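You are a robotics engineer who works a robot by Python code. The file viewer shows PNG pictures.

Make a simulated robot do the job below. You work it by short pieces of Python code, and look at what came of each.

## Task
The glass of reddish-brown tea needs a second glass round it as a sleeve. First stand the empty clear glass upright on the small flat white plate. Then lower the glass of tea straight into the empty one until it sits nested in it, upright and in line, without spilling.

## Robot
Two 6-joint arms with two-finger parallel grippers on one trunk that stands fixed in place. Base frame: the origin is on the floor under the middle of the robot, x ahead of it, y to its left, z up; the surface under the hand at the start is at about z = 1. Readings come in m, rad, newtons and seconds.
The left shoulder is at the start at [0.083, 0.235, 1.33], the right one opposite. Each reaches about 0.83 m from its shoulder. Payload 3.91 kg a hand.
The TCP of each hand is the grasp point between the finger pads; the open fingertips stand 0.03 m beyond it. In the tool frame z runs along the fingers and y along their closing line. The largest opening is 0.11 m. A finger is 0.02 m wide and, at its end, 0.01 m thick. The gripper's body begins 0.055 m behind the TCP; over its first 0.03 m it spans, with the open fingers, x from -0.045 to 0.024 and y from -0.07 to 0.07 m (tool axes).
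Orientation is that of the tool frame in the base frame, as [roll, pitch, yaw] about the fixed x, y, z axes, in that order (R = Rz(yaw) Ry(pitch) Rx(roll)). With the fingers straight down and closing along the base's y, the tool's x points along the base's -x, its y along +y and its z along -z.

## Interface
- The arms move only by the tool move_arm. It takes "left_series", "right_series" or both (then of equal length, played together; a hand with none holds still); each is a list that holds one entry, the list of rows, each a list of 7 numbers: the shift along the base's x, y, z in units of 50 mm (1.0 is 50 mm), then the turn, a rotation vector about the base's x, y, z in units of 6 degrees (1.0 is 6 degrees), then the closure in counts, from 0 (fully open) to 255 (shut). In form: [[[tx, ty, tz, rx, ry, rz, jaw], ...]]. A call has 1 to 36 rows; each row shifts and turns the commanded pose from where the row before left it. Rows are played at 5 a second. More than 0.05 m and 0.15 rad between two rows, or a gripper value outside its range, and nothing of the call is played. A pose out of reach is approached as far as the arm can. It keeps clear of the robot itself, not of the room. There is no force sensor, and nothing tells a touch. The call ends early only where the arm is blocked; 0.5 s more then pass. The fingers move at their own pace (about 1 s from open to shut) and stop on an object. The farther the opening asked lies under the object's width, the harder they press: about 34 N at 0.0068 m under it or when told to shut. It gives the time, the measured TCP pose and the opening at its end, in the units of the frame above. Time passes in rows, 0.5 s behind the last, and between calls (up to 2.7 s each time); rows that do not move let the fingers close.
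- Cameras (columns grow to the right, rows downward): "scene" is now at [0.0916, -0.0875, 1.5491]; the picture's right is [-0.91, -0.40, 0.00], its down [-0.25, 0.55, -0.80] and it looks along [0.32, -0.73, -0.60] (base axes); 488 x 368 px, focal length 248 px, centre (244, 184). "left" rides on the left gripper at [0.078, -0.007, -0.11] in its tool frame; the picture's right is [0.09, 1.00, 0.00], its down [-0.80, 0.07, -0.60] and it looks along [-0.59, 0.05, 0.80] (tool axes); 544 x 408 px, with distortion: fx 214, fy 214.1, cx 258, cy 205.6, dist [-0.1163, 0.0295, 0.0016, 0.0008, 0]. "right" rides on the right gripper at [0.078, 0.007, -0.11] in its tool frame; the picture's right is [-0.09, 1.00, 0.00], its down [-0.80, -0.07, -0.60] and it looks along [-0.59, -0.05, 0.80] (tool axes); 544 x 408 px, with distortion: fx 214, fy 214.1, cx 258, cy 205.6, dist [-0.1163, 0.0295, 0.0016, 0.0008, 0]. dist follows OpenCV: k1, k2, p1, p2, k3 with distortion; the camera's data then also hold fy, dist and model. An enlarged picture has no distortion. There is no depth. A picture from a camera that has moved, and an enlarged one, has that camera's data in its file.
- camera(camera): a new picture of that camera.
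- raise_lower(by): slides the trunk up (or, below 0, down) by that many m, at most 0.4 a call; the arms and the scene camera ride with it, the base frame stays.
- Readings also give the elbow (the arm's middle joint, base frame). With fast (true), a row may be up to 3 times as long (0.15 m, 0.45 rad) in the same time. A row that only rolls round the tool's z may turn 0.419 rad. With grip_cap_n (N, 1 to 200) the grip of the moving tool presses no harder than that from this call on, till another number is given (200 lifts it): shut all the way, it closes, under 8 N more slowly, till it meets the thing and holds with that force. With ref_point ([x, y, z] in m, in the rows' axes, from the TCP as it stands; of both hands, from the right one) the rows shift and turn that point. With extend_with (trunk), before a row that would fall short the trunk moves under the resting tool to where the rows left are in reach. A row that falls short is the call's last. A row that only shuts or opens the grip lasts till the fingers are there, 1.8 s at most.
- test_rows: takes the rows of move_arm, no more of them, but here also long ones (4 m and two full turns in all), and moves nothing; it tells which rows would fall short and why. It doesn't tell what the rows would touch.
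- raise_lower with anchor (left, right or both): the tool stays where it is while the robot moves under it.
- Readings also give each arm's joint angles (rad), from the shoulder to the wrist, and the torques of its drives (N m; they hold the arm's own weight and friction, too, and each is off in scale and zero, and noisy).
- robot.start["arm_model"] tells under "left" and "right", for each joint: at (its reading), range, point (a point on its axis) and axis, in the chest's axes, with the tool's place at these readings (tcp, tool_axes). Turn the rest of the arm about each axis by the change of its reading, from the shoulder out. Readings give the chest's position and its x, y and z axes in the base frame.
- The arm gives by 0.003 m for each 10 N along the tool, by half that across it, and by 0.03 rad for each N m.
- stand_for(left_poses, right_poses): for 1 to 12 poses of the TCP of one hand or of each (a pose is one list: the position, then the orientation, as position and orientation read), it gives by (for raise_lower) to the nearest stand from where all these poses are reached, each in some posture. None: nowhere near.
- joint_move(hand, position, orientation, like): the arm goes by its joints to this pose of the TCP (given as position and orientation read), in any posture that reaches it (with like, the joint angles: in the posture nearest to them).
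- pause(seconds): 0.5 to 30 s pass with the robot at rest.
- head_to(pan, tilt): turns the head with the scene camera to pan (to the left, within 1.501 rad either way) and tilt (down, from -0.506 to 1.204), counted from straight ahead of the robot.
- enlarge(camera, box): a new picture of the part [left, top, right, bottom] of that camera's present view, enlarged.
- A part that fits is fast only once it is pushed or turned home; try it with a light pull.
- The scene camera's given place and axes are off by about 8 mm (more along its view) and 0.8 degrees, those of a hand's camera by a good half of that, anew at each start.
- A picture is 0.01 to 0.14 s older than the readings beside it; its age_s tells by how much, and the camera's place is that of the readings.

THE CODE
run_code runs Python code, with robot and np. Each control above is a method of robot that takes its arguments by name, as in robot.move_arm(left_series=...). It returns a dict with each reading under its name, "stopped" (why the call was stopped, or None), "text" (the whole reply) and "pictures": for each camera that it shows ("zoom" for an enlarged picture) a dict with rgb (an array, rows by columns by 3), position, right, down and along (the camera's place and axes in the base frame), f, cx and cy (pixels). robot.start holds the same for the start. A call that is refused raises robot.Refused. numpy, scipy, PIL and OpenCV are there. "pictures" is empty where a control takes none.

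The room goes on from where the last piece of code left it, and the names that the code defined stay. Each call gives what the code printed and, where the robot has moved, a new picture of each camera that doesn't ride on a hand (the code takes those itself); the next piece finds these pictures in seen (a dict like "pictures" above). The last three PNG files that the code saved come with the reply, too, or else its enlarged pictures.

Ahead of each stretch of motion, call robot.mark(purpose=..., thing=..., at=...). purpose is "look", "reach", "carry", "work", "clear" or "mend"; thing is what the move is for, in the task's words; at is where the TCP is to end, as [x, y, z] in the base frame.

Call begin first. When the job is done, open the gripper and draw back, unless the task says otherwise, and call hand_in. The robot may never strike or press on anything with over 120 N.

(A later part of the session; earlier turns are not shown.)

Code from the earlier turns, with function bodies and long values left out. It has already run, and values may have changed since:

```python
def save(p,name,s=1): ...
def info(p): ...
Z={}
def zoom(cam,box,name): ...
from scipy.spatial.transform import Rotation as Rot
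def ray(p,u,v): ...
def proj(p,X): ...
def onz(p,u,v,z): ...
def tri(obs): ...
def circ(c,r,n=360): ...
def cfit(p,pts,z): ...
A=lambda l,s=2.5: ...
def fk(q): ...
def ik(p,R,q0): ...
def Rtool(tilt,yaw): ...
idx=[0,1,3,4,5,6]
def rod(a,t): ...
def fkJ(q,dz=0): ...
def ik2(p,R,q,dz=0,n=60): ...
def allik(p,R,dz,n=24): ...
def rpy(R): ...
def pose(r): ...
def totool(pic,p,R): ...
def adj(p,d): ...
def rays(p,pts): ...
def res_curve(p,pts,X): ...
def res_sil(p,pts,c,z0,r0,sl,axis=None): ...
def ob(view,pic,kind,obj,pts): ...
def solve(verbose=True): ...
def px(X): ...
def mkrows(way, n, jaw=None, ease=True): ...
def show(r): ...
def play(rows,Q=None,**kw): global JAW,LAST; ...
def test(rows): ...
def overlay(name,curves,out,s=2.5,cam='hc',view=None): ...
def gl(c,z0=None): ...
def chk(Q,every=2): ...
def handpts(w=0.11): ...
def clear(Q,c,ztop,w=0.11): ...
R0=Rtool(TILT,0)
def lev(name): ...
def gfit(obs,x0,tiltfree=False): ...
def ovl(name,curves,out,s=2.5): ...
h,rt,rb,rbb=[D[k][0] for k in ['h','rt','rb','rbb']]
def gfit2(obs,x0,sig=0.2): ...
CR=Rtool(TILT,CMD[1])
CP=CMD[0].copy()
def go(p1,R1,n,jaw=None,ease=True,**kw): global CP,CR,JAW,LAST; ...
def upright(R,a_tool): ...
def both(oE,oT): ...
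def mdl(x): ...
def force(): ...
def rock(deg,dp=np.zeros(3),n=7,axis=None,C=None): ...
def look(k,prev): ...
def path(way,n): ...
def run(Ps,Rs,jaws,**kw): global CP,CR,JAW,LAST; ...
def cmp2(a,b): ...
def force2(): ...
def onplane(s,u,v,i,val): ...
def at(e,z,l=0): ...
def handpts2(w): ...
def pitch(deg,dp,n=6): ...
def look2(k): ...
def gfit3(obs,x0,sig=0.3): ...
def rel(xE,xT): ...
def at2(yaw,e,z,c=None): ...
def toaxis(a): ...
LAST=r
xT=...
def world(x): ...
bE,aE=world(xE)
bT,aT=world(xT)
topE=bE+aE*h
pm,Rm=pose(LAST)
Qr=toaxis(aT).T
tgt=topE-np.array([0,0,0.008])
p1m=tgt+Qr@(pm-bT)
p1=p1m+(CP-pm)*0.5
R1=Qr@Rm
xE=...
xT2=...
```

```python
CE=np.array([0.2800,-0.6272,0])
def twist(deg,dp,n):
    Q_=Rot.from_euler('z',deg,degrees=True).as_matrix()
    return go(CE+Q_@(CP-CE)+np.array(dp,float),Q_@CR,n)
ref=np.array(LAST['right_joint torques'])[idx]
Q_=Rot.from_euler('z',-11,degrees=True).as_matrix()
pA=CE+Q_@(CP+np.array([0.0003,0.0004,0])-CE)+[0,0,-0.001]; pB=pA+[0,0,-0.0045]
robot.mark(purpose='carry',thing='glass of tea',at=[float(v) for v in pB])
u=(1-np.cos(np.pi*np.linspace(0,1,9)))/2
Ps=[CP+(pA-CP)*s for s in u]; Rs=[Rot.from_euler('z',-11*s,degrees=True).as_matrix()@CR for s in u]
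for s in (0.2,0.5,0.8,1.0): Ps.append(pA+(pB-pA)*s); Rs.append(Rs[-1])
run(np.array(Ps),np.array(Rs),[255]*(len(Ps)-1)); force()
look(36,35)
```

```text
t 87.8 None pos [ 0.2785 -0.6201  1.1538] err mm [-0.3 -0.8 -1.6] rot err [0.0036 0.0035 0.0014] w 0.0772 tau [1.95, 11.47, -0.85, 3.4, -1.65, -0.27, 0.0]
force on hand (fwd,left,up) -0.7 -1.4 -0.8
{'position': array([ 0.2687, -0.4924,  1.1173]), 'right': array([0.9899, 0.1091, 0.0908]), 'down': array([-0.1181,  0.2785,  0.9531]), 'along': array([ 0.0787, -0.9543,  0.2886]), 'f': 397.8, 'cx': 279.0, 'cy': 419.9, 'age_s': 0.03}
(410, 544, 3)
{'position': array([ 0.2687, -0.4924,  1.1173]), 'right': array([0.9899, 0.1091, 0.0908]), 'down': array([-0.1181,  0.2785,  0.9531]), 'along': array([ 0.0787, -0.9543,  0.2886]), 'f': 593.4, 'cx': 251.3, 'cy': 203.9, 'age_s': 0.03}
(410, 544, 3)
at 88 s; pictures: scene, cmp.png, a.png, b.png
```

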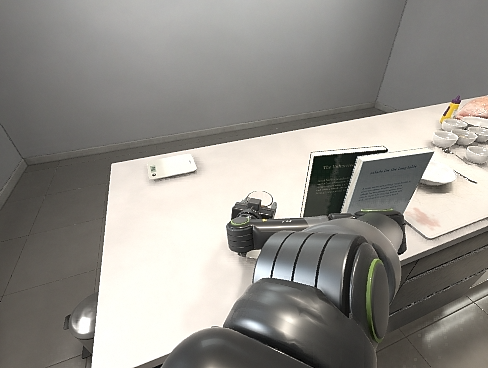

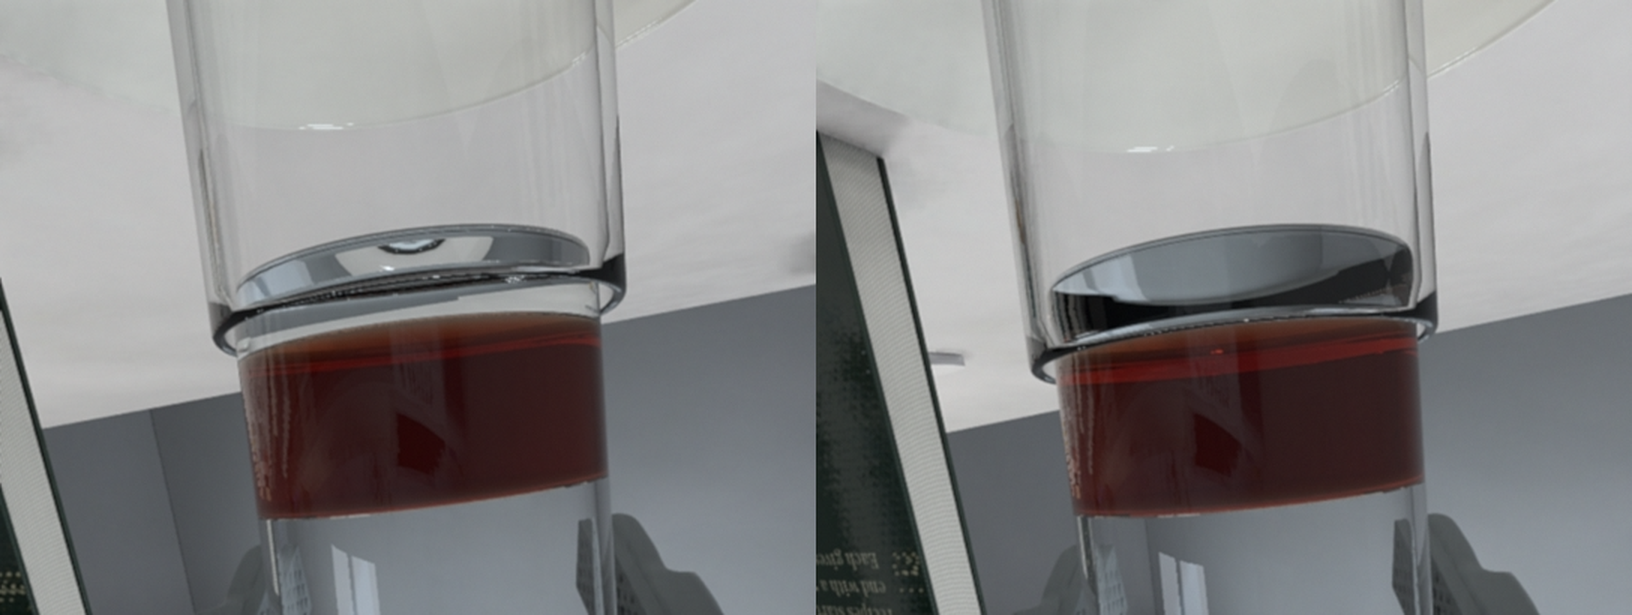

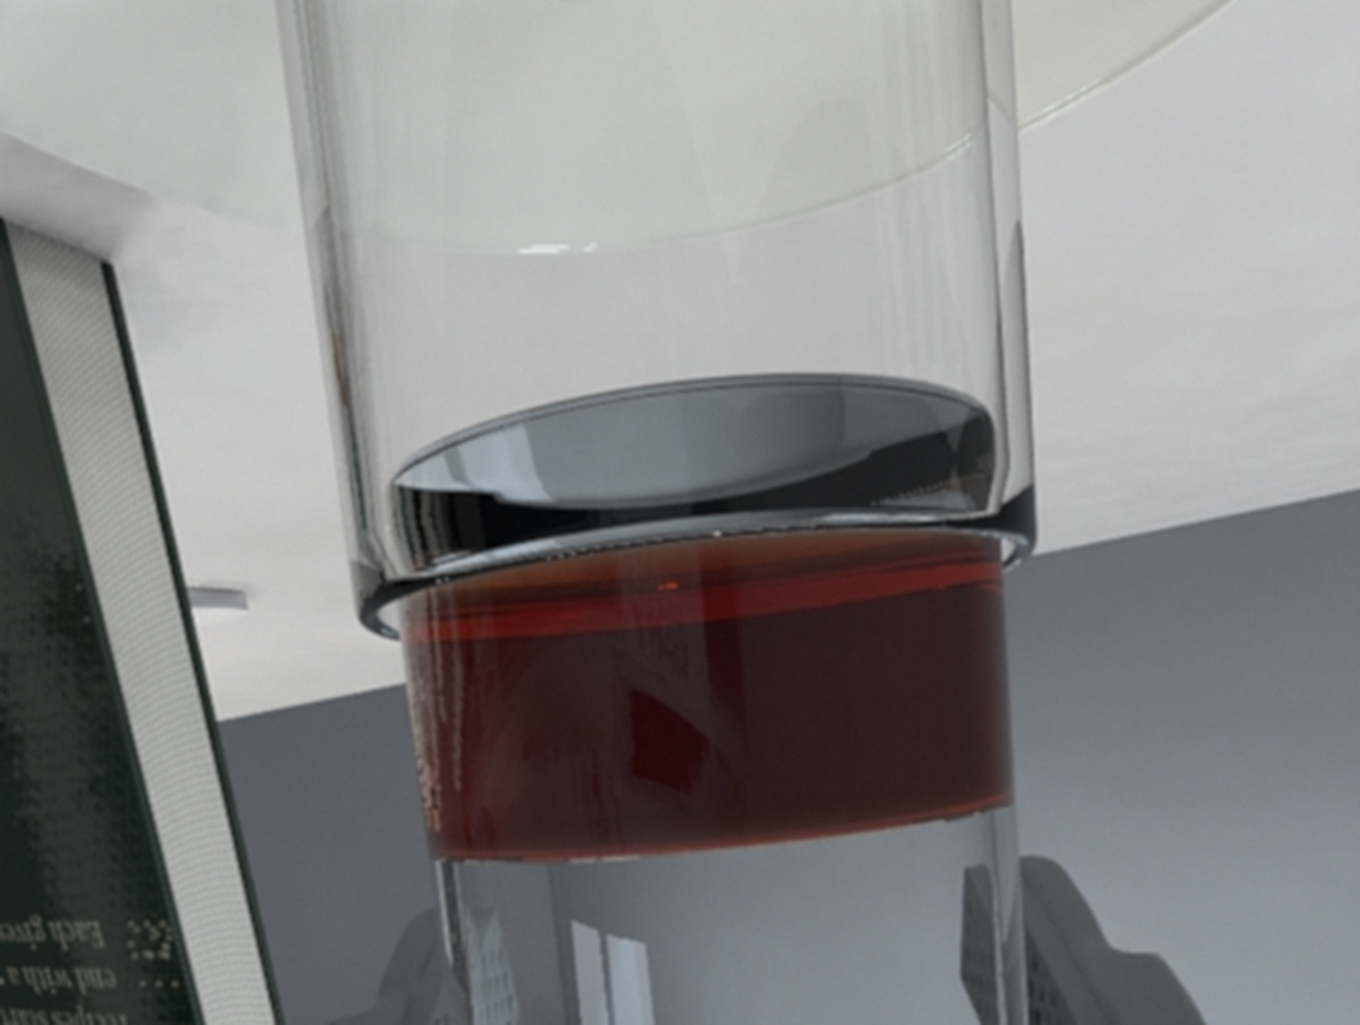

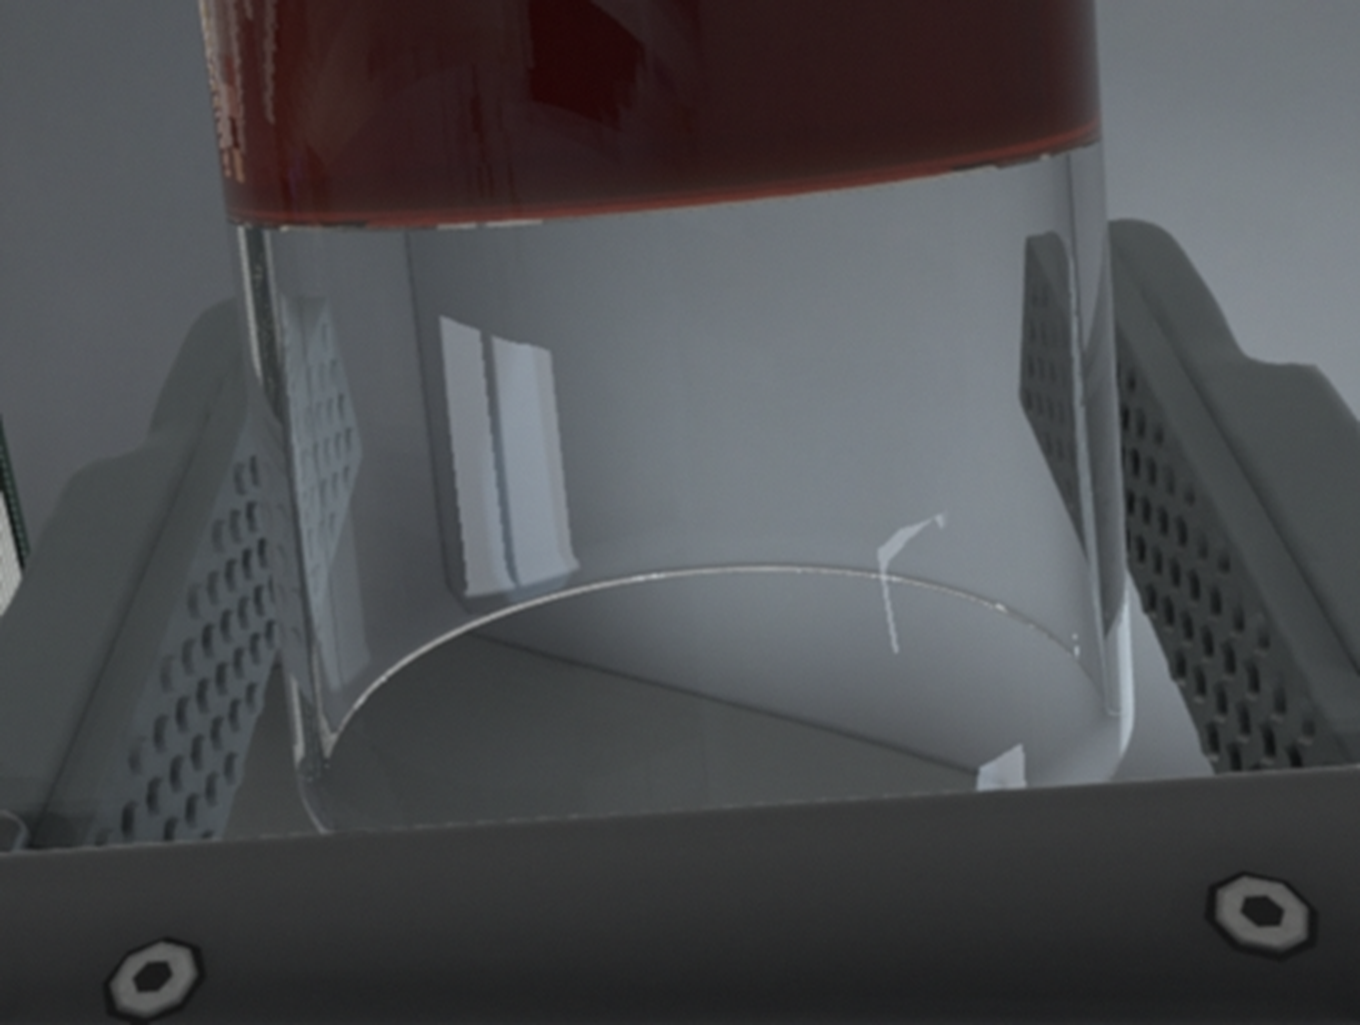

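```python
ref=np.array(LAST['right_joint torques'])[idx]
zrim=1.1607+0.0076   # TCP height at zero depth
robot.mark(purpose='carry',thing='glass of tea',at=[float(CP[0]),float(CP[1]),1.125])
for k in range(11):
    go(CP+[0,0,-0.003],CR,2,ease=False); F=force(); d=zrim-pose(LAST)[0][2]; print('depth',round(d*1000,1))
    if LAST['right_joint torques'][4]>-1.25 or F[2]>3.0 or d>0.044: break
look(37,36)
```

```text
t 89.1 None pos [ 0.2788 -0.6202  1.1507] err mm [ 0.  -0.9 -1.7] rot err [0.0035 0.0042 0.0015] w 0.0772 tau [2.11, 11.39, -0.86, 3.72, -1.65, -0.34, -0.01]
force on hand (fwd,left,up) 1.3 0.2 -0.6
depth 17.6
t 89.8 None pos [ 0.2779 -0.62    1.1504] err mm [-0.9 -0.7  1. ] rot err [0.0015 0.0043 0.0036] w 0.0772 tau [1.72, 11.14, -0.92, 3.81, -1.49, -0.18, 0.05]
force on hand (fwd,left,up) 1.6 -0.3 0.4
depth 17.9
t 90.3 None pos [ 0.2785 -0.6196  1.1491] err mm [-0.3 -0.3  2.7] rot err [-0.0032  0.001   0.0031] w 0.0772 tau [0.61, 8.79, -0.79, 3.07, -0.34, -0.04, -0.02]
force on hand (fwd,left,up) 2.7 -0.2 6.6
depth 19.2
{'position': array([ 0.2663, -0.4907,  1.1114]), 'right': array([0.9898, 0.111 , 0.0902]), 'down': array([-0.1187,  0.2853,  0.9511]), 'along': array([ 0.0798, -0.9519,  0.2956]), 'f': 397.8, 'cx': 279.0, 'cy': 419.9, 'age_s': 0.019}
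(410, 544, 3)
{'position': array([ 0.2663, -0.4907,  1.1114]), 'right': array([0.9898, 0.111 , 0.0902]), 'down': array([-0.1187,  0.2853,  0.9511]), 'along': array([ 0.0798, -0.9519,  0.2956]), 'f': 593.4, 'cx': 251.3, 'cy': 203.9, 'age_s': 0.019}
(410, 544, 3)
at 90 s; pictures: scene, cmp.png, a.png, b.png
```

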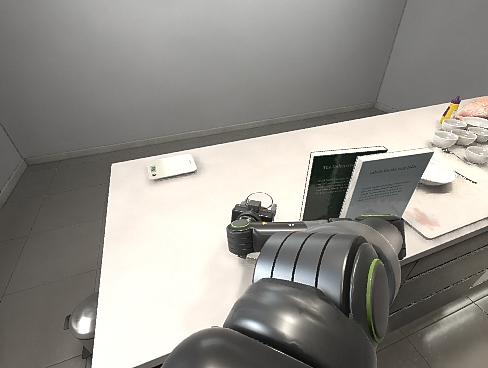

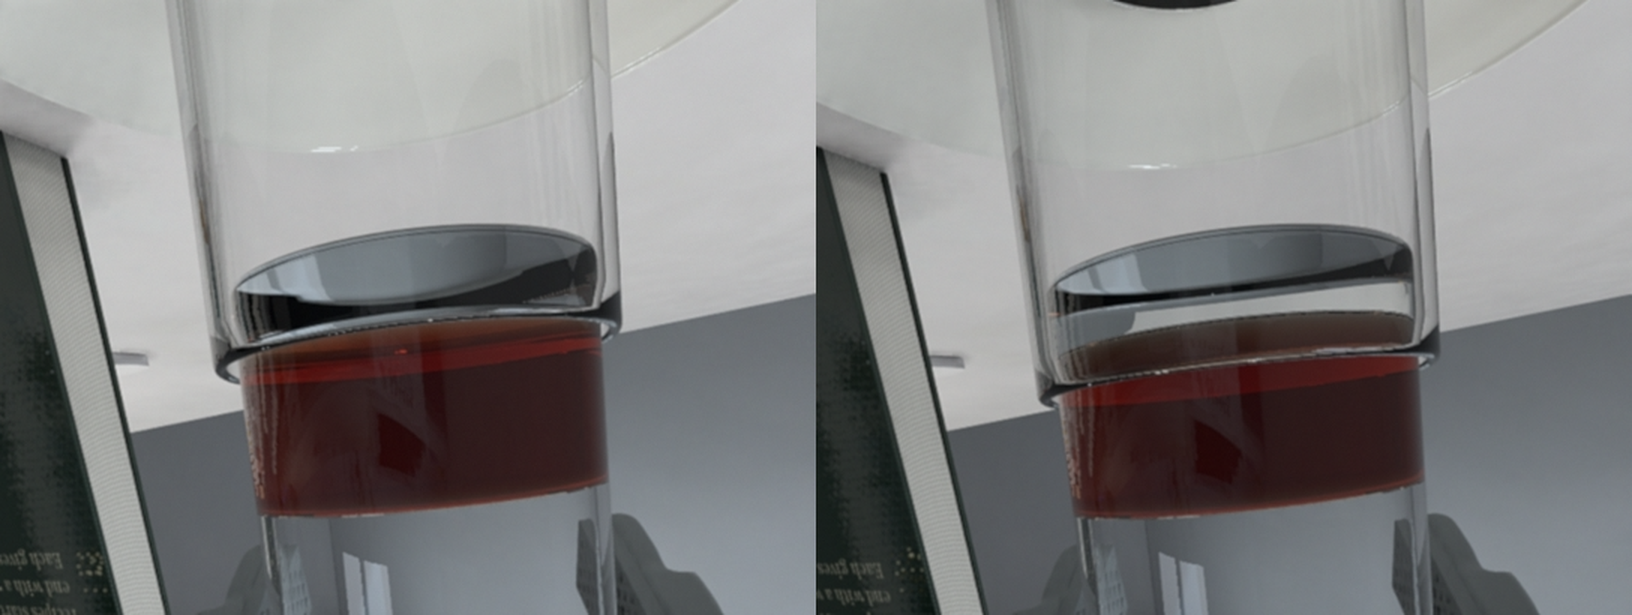

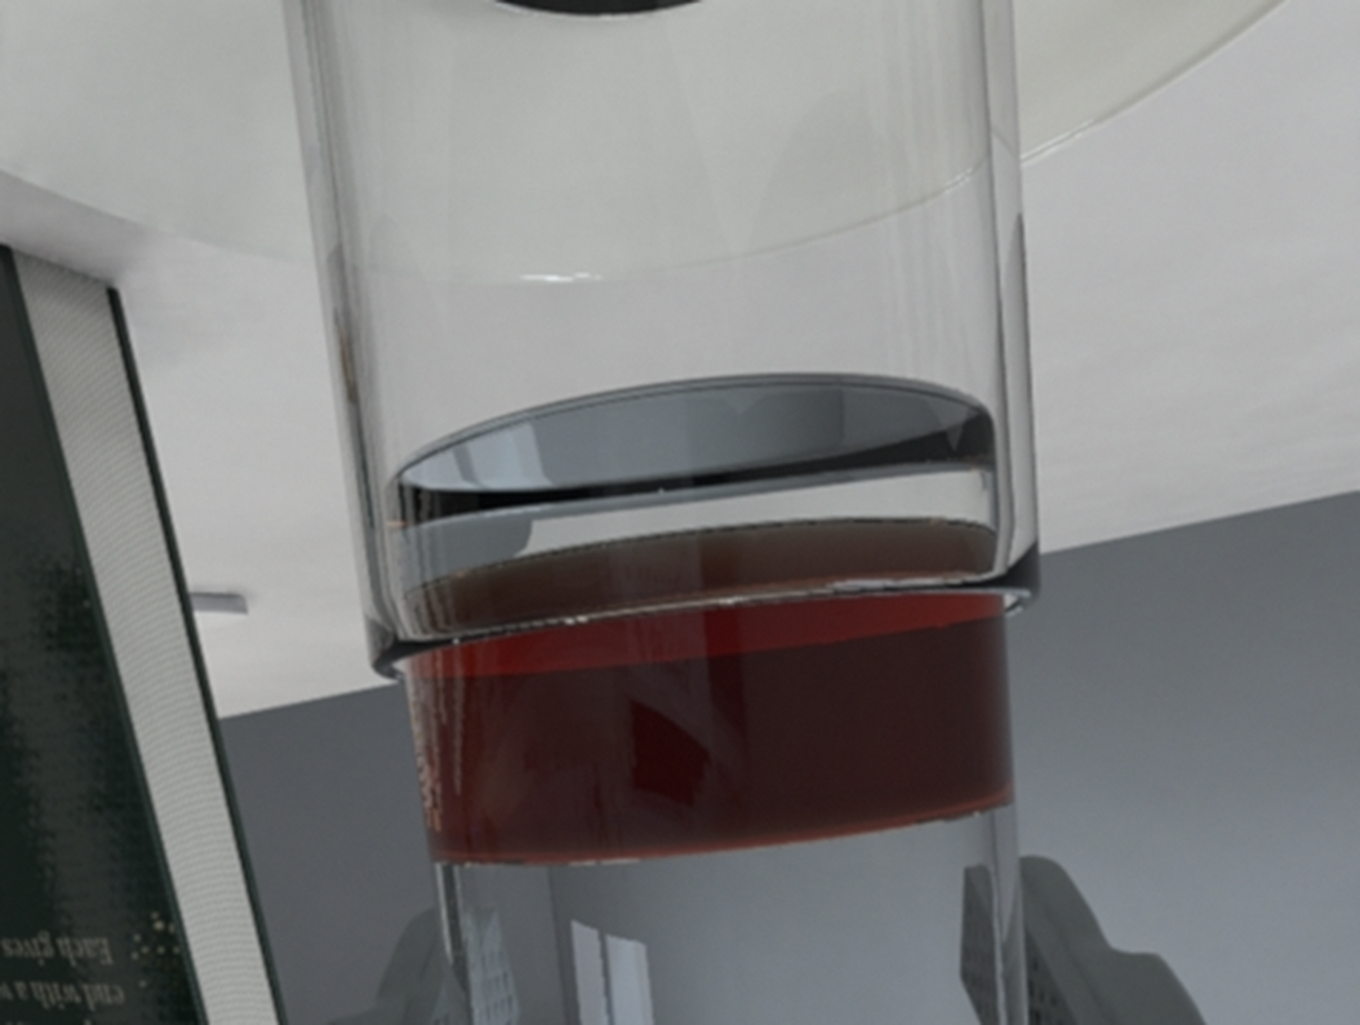

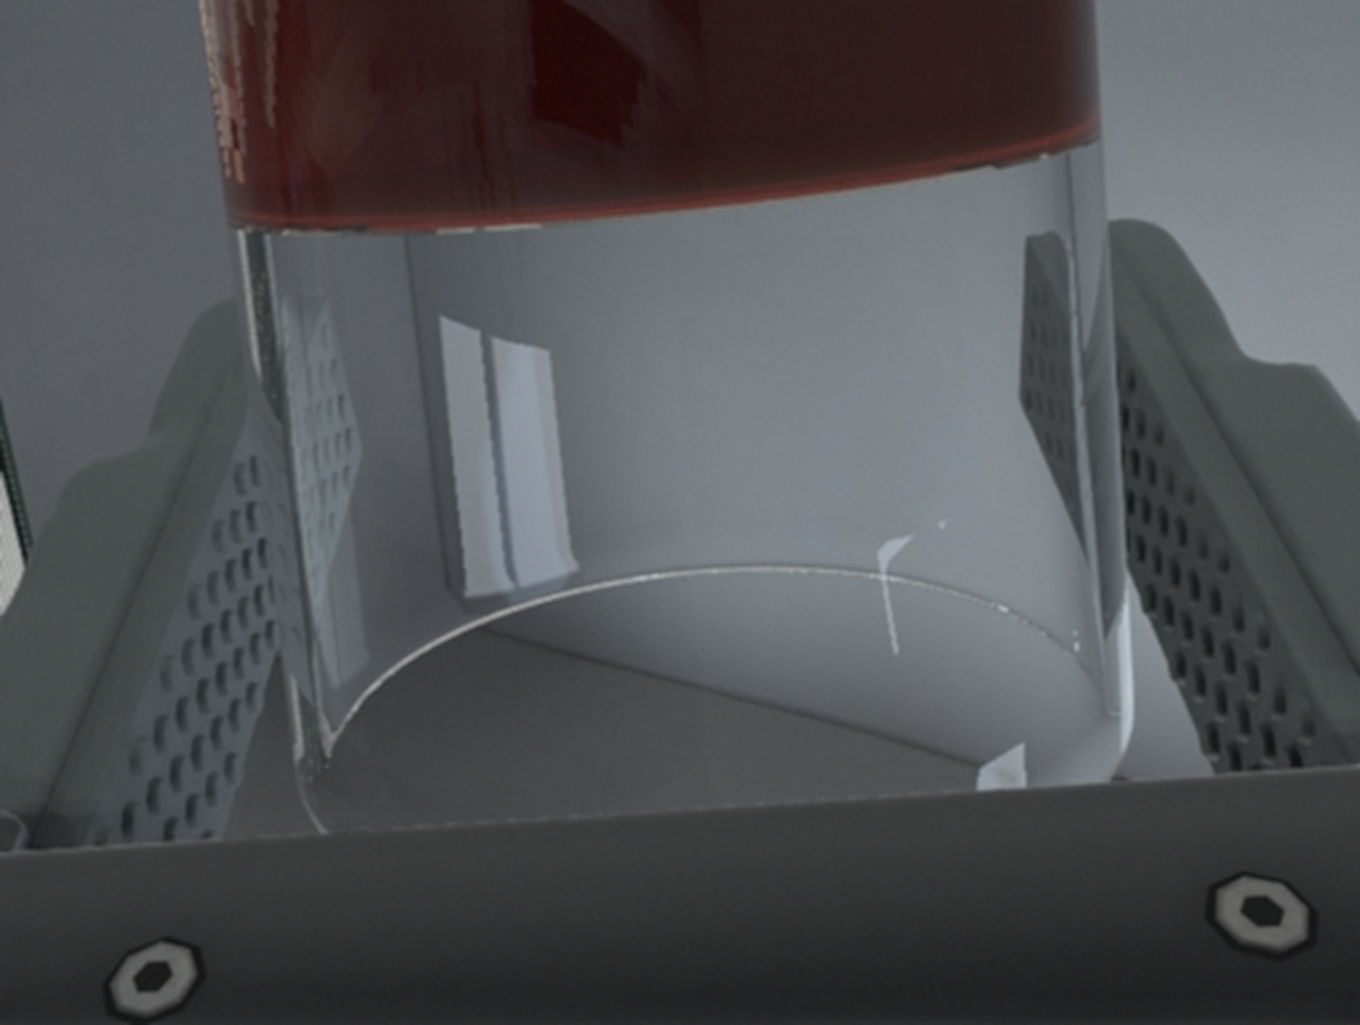

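```python
robot.mark(purpose='mend',thing='glass of tea',at=[float(CP[0]),float(CP[1]),float(CP[2]+0.007)])
Q_=Rot.from_euler('z',-7,degrees=True).as_matrix()
pA=CP+[0,0,0.007]; pB=CE+Q_@(pA-CE)
Ps=[CP+(pA-CP)*s for s in (0,0.3,0.7,1.0)]; Rs=[CR]*4
for s in (0.12,0.37,0.63,0.88,1.0): Ps.append(pA+(pB-pA)*s); Rs.append(Rot.from_euler('z',-7*s,degrees=True).as_matrix()@CR)
Ps=np.array(Ps);Rs=np.array(Rs)
rows=[[float(x) for x in (*((Ps[i+1]-Ps[i])/0.05),*(np.degrees(Rot.from_matrix(Rs[i+1]@Rs[i].T).as_rotvec())/6),255)] for i in range(len(Ps)-1)]
t=robot.test_rows(right_series=[rows+[[0,0,-0.6,0,0,0,255]]]); print(t['text'])
print(LAST['right_joint angles'],LAST['chest position'])
print([ (j['range']) for j in robot.start['arm_model']['right']['joints']] if 'joints' in robot.start['arm_model']['right'] else robot.start['arm_model']['right'])
```

```text
every row is in reach
[-0.456, 0.969, 0.0, 2.105, -0.346, -1.702, 1.751] [0.0026, -0.0011, 1.439]
{'at': [0.16685, 2.39721, 0.0, 2.21971, 2.36405, -1.25297, 0.48573], 'range': [[-1.15192, 2.96706], [-0.40143, 2.56563], [0.0, 0.0], [0.03491, 2.51327], [-2.86234, 2.86234], [-2.00713, 2.00713], [-3.00197, 3.00197]], 'point': [[0.0774, -0.1647, 0.0004], [0.0803, -0.2346, 0.0006], [0.0706, -0.3059, 0.0771], [0.0678, -0.4715, 0.2587], [0.1563, -0.4407, 0.2435], [0.3221, -0.3533, 0.1823], [0.3223, -0.3533, 0.1273]], 'axis': [[-0.0005, -0.9688, 0.2476], [-0.9858, -0.0411, -0.1629], [0.0, 0.0, 0.0], [-0.1406, 0.7328, 0.6658], [0.841, 0.4432, -0.3102], [0.4667, -0.8844, 0.0016], [0.0029, -0.0003, -1.0]], 'slides': [False, False, False, False, False, False, False], 'tcp': [0.3227, -0.3534, -0.0077], 'tool_axes': [[-1.0, 0.0001, -0.0029], [0.0001, 1.0, -0.0003], [0.0029, -0.0003, -1.0]]}
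at 90 s; pictures: scene
```

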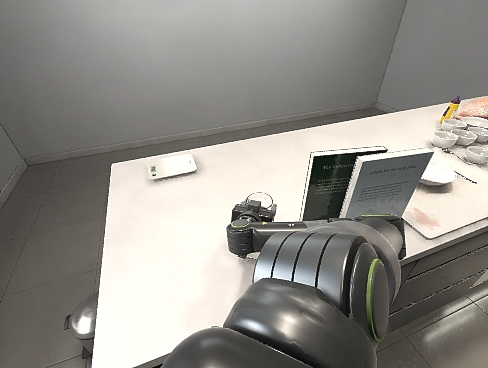

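```python
go(pA,CR,3); force(); print('depth',(zrim-pose(LAST)[0][2])*1000)
look(38,36)
if LAST['right_joint torques'][4]>-1.8:
    twist(-7,[0,0,0],5); force(); print('depth',(zrim-pose(LAST)[0][2])*1000)
    look(39,38)
```

```text
t 91.3 None pos [ 0.2781 -0.6192  1.153 ] err mm [-0.7  0.1 -0.4] rot err [0.0067 0.0032 0.0023] w 0.0772 tau [2.09, 12.08, -0.85, 3.79, -2.17, -0.39, -0.03]
force on hand (fwd,left,up) 0.2 0.3 -2.7
depth 15.300000000000091
{'position': array([ 0.2681, -0.4897,  1.116 ]), 'right': array([0.99  , 0.1092, 0.0895]), 'down': array([-0.1168,  0.2761,  0.954 ]), 'along': array([ 0.0795, -0.9549,  0.2861]), 'f': 397.8, 'cx': 279.0, 'cy': 419.9, 'age_s': 0.021}
(410, 544, 3)
{'position': array([ 0.2681, -0.4897,  1.116 ]), 'right': array([0.99  , 0.1092, 0.0895]), 'down': array([-0.1168,  0.2761,  0.954 ]), 'along': array([ 0.0795, -0.9549,  0.2861]), 'f': 593.4, 'cx': 251.3, 'cy': 203.9, 'age_s': 0.021}
(410, 544, 3)
at 91 s; pictures: scene, cmp.png, a.png, b.png
```

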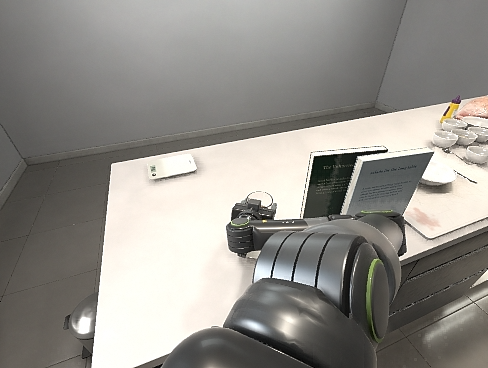

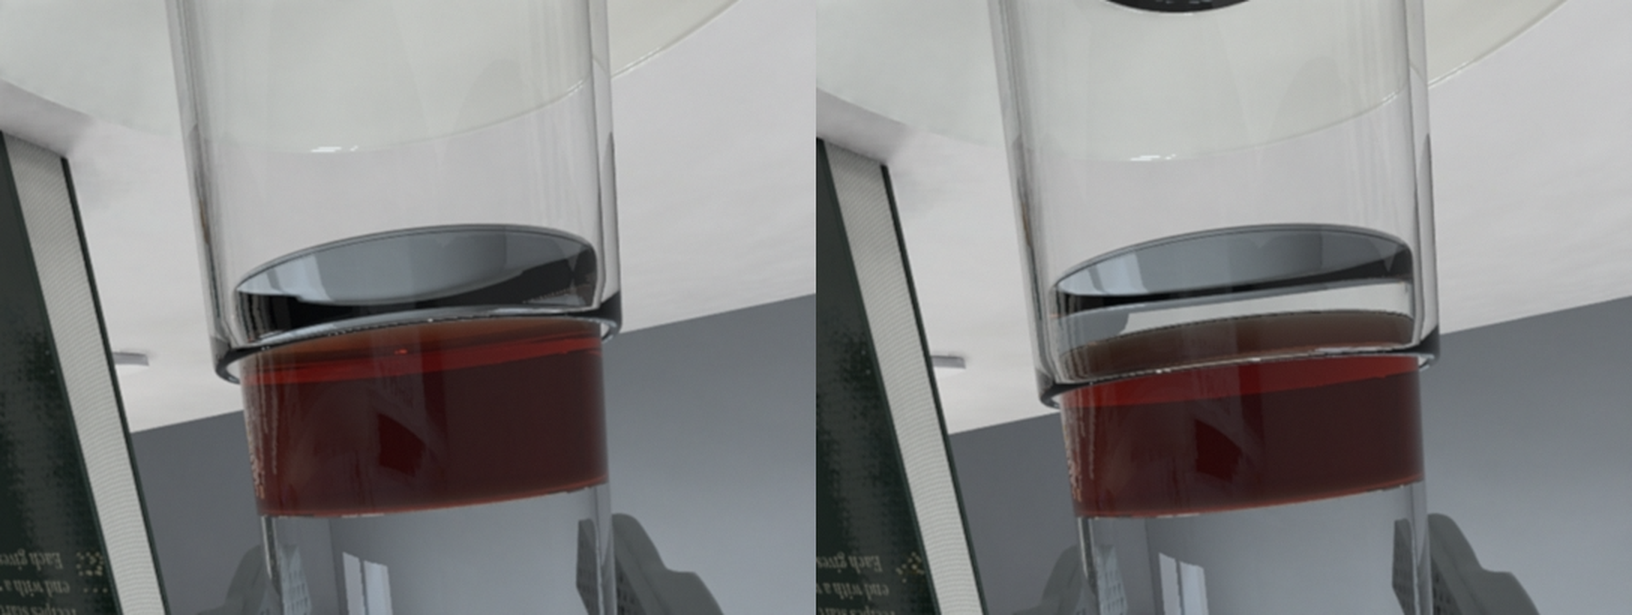

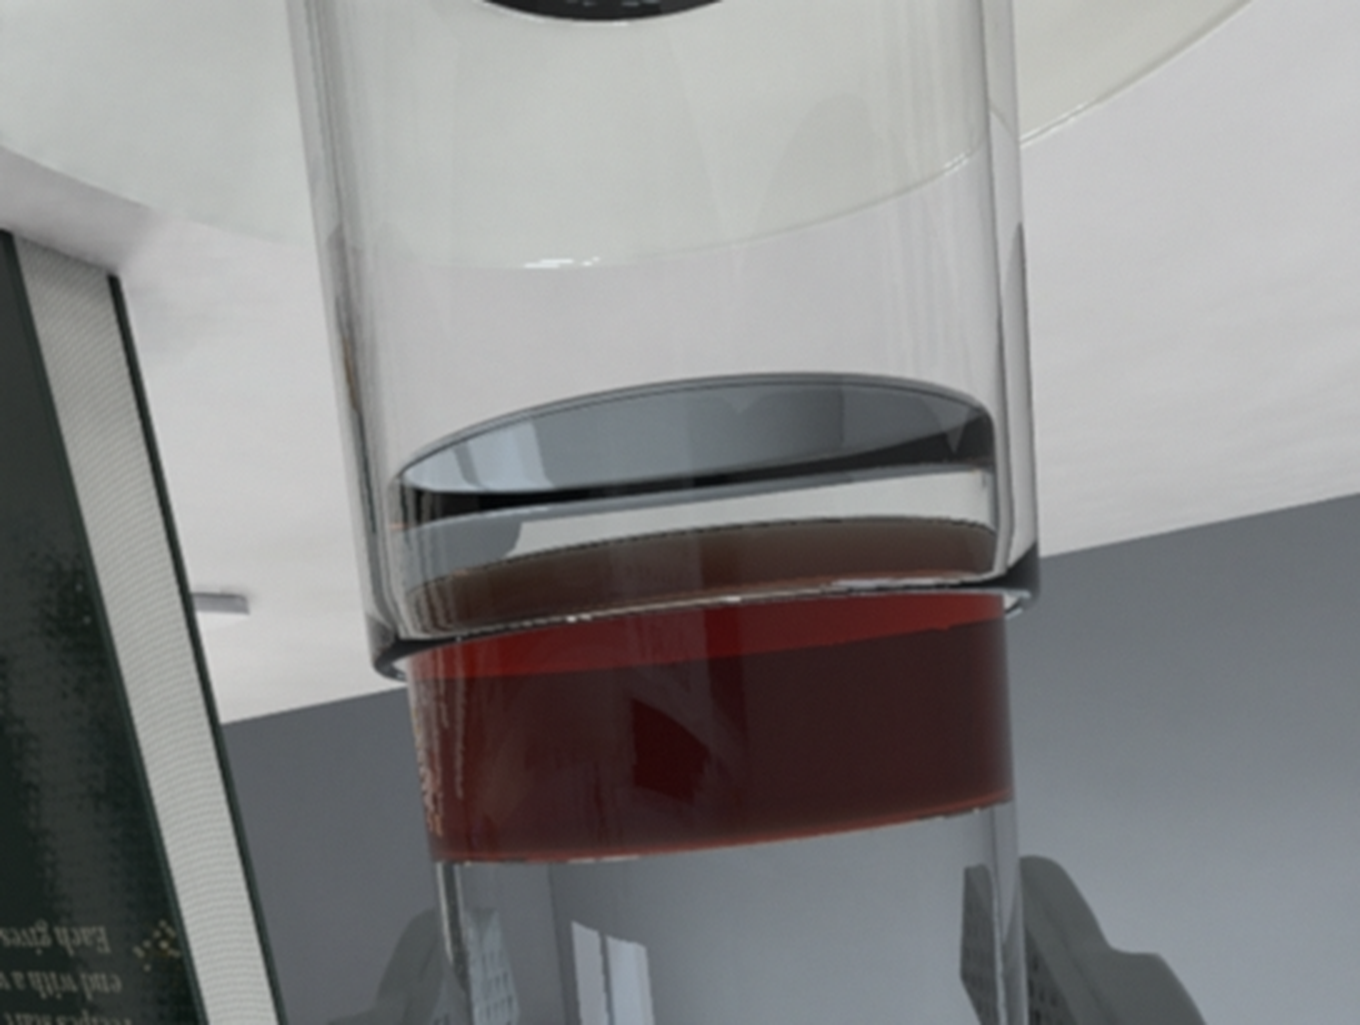

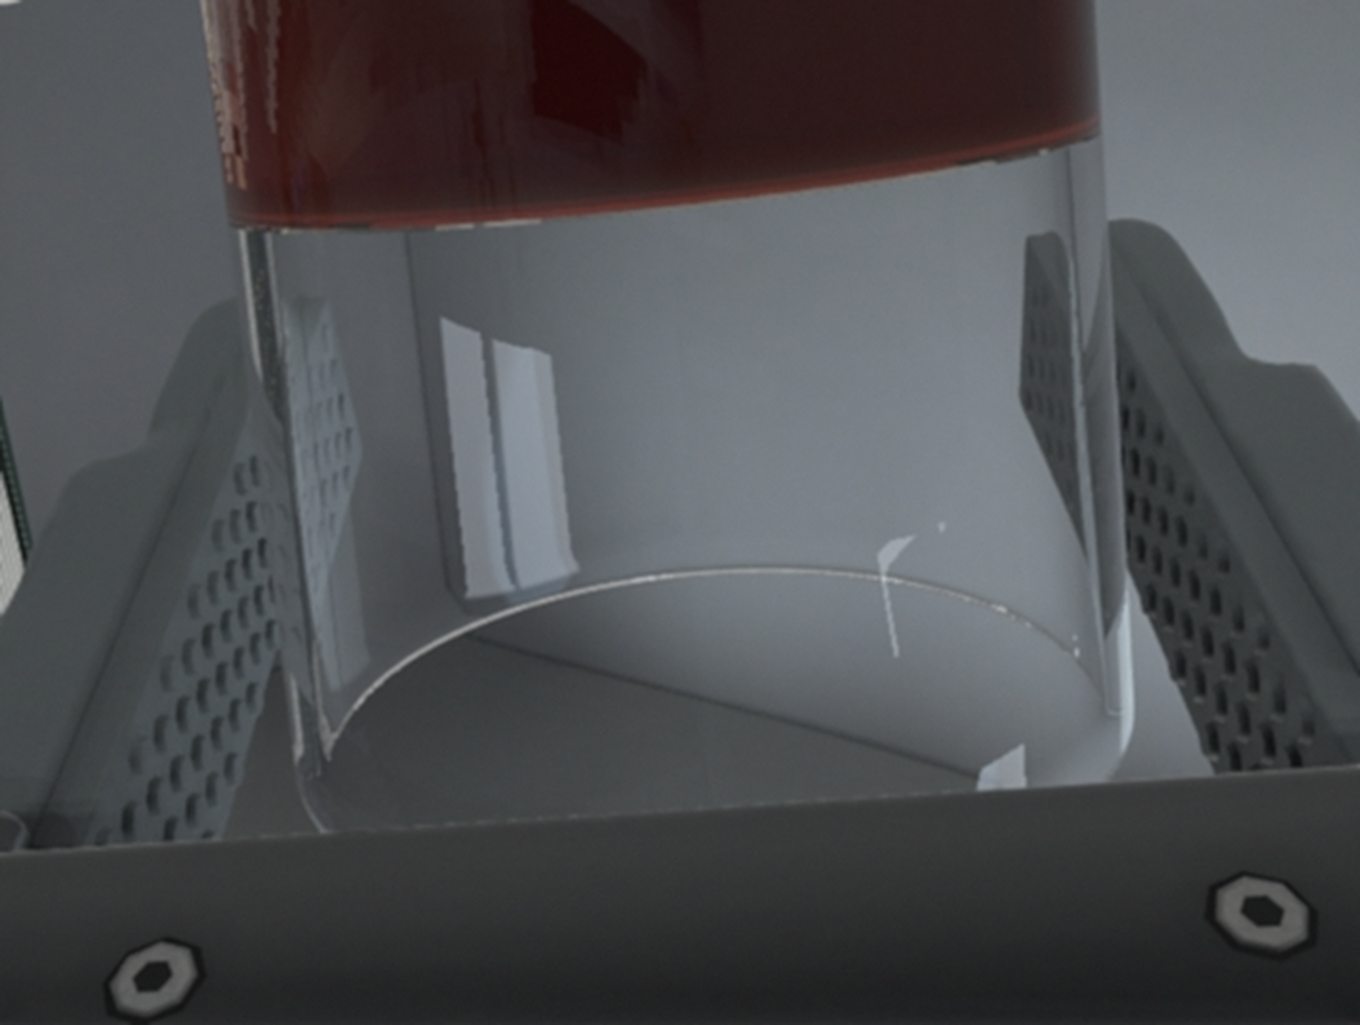

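```python
robot.mark(purpose='work',thing='glass of tea',at=[float(CP[0]),float(CP[1]),1.1465])
go([CP[0],CP[1],1.1465],CR,4); force(); print('depth',(zrim-pose(LAST)[0][2])*1000)
zoom('right',[150,5,360,200],'r39_gap')
twist(-3.5,[0,0,0],5); force(); print('depth',(zrim-pose(LAST)[0][2])*1000)
look(40,39)
```

```text
t 92.3 None pos [ 0.2791 -0.6199  1.1486] err mm [ 0.3 -0.6  2.1] rot err [-0.0044  0.0029  0.0024] w 0.0772 tau [0.82, 8.66, -0.94, 3.08, 0.09, 0.3, 0.07]
force on hand (fwd,left,up) 2.6 -1.7 8.8
depth 19.700000000000053
{'position': array([ 0.2675, -0.4906,  1.1113]), 'right': array([0.9899, 0.1105, 0.0891]), 'down': array([-0.1176,  0.2863,  0.9509]), 'along': array([ 0.0796, -0.9517,  0.2964]), 'f': 397.8, 'cx': 279.0, 'cy': 419.9, 'age_s': 0.024}
(410, 544, 3)
t 93.5 None pos [ 0.278  -0.6182  1.1493] err mm [-1.3  1.   2.8] rot err [-0.005  -0.0002  0.008 ] w 0.0772 tau [0.52, 9.98, -0.85, 3.41, -0.4, 0.06, 0.16]
force on hand (fwd,left,up) 2.2 -1.0 5.9
depth 19.000000000000128
{'position': array([ 0.2753, -0.4893,  1.1105]), 'right': array([0.9942, 0.0539, 0.0927]), 'down': array([-0.1044,  0.2905,  0.9512]), 'along': array([ 0.0244, -0.9554,  0.2944]), 'f': 397.8, 'cx': 279.0, 'cy': 419.9, 'age_s': 0.026}
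(410, 544, 3)
{'position': array([ 0.2753, -0.4893,  1.1105]), 'right': array([0.9942, 0.0539, 0.0927]), 'down': array([-0.1044,  0.2905,  0.9512]), 'along': array([ 0.0244, -0.9554,  0.2944]), 'f': 593.4, 'cx': 251.3, 'cy': 203.9, 'age_s': 0.026}
(410, 544, 3)
at 94 s; pictures: scene, cmp.png, a.png, b.png
```

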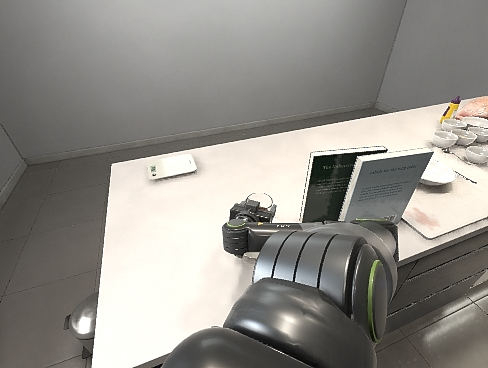

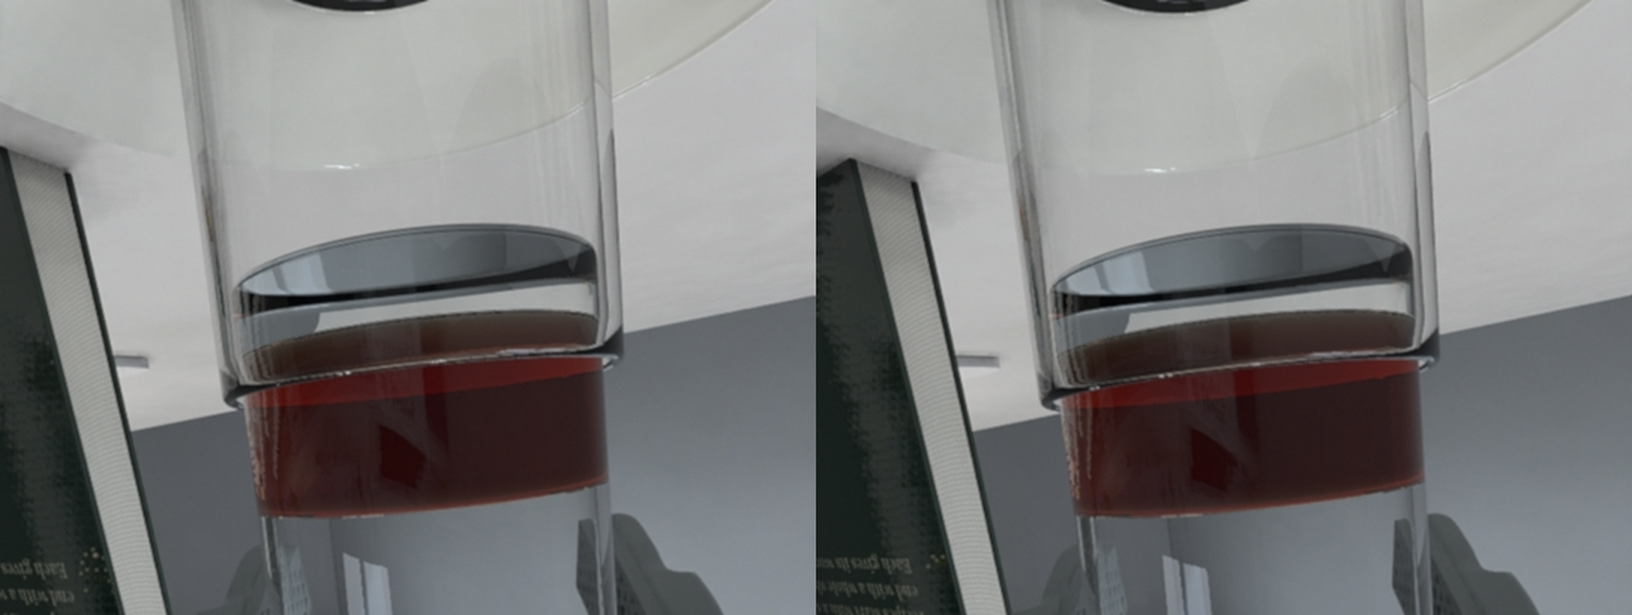

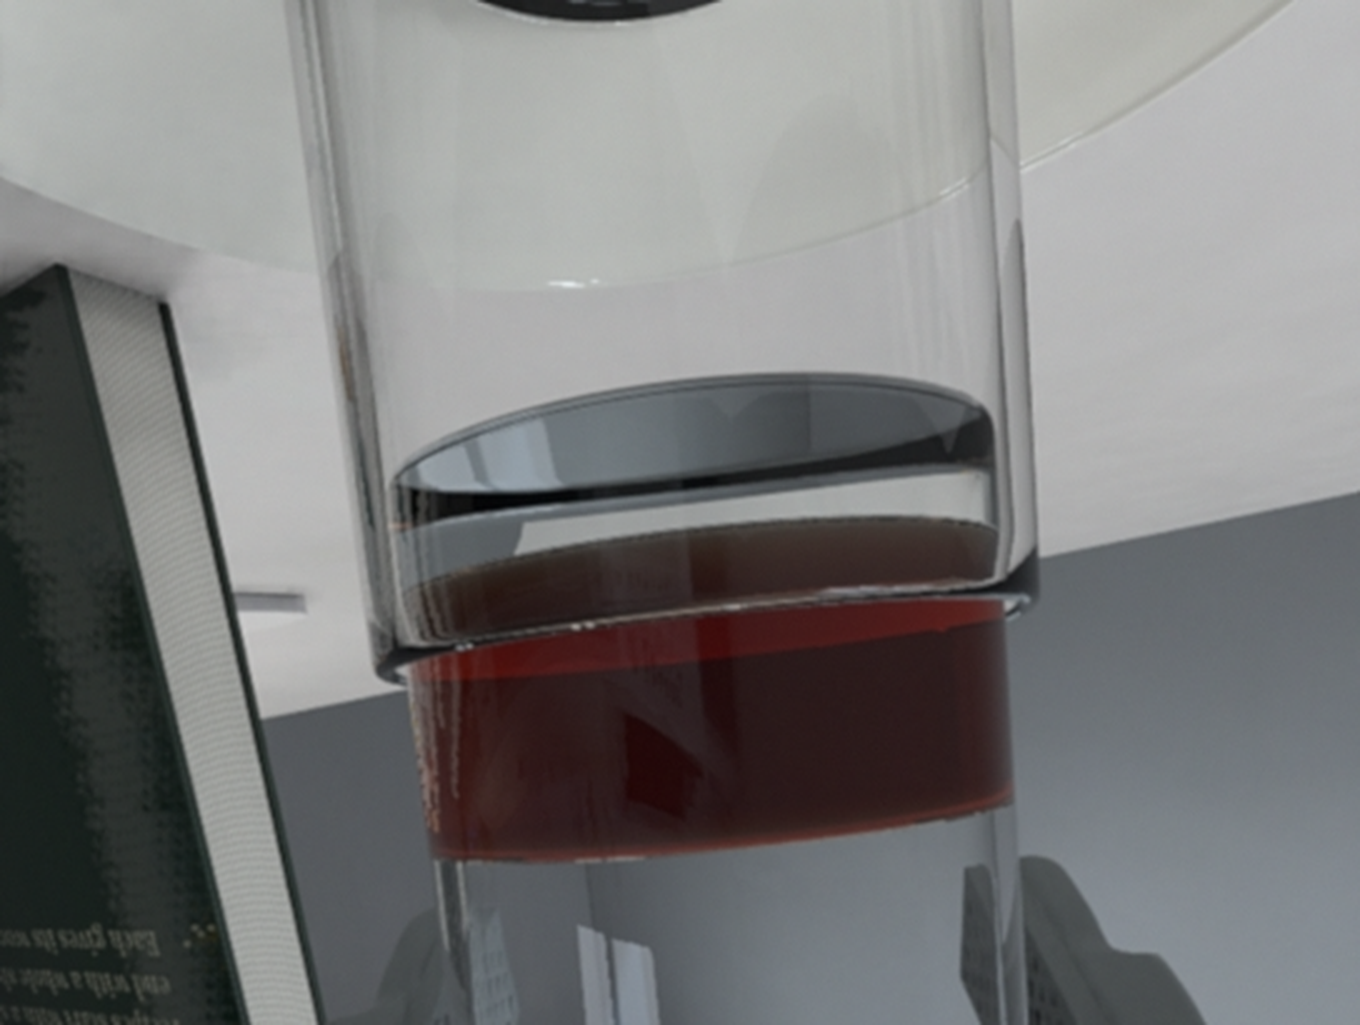

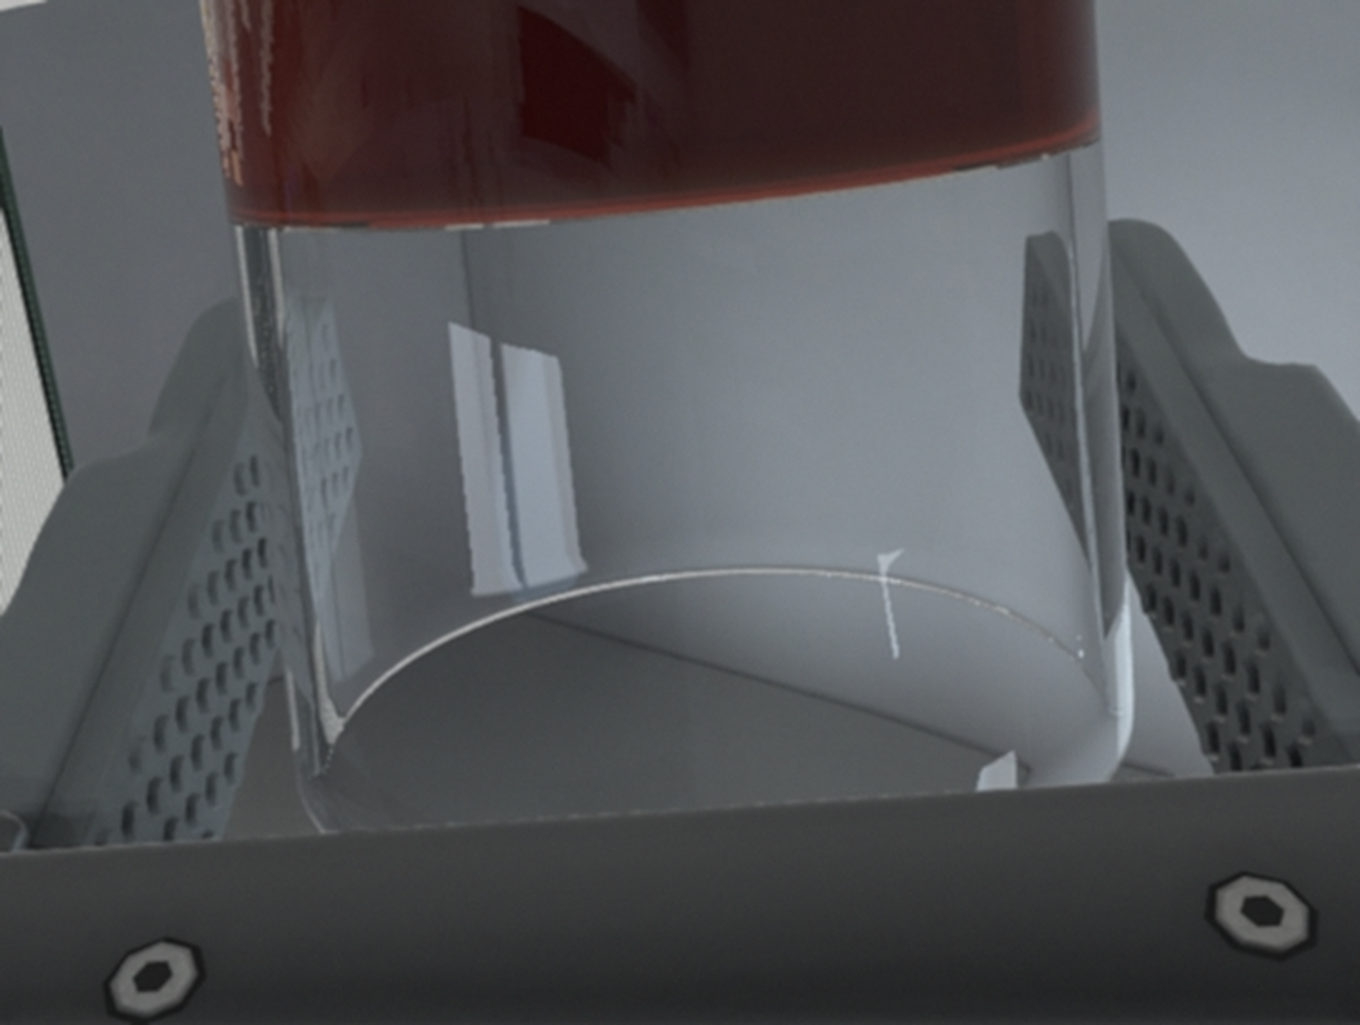

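```python
twist(4.0,[0,0,0],5); force(); print('depth',(zrim-pose(LAST)[0][2])*1000)
look(41,40)
```

```text
t 94.6 None pos [ 0.2786 -0.6181  1.1486] err mm [-0.1  1.2  2.1] rot err [ 0.0006  0.0028 -0.0064] w 0.0772 tau [0.24, 9.48, -0.88, 2.54, -0.68, 0.19, 0.04]
force on hand (fwd,left,up) -0.8 -1.1 6.6
depth 19.700000000000053
{'position': array([ 0.2658, -0.4883,  1.1118]), 'right': array([0.9897, 0.1105, 0.0911]), 'down': array([-0.1189,  0.2799,  0.9526]), 'along': array([ 0.0798, -0.9536,  0.2901]), 'f': 397.8, 'cx': 279.0, 'cy': 419.9, 'age_s': 0.029}
(410, 544, 3)
{'position': array([ 0.2658, -0.4883,  1.1118]), 'right': array([0.9897, 0.1105, 0.0911]), 'down': array([-0.1189,  0.2799,  0.9526]), 'along': array([ 0.0798, -0.9536,  0.2901]), 'f': 593.4, 'cx': 251.3, 'cy': 203.9, 'age_s': 0.029}
(410, 544, 3)
at 95 s; pictures: scene, cmp.png, a.png, b.png
```

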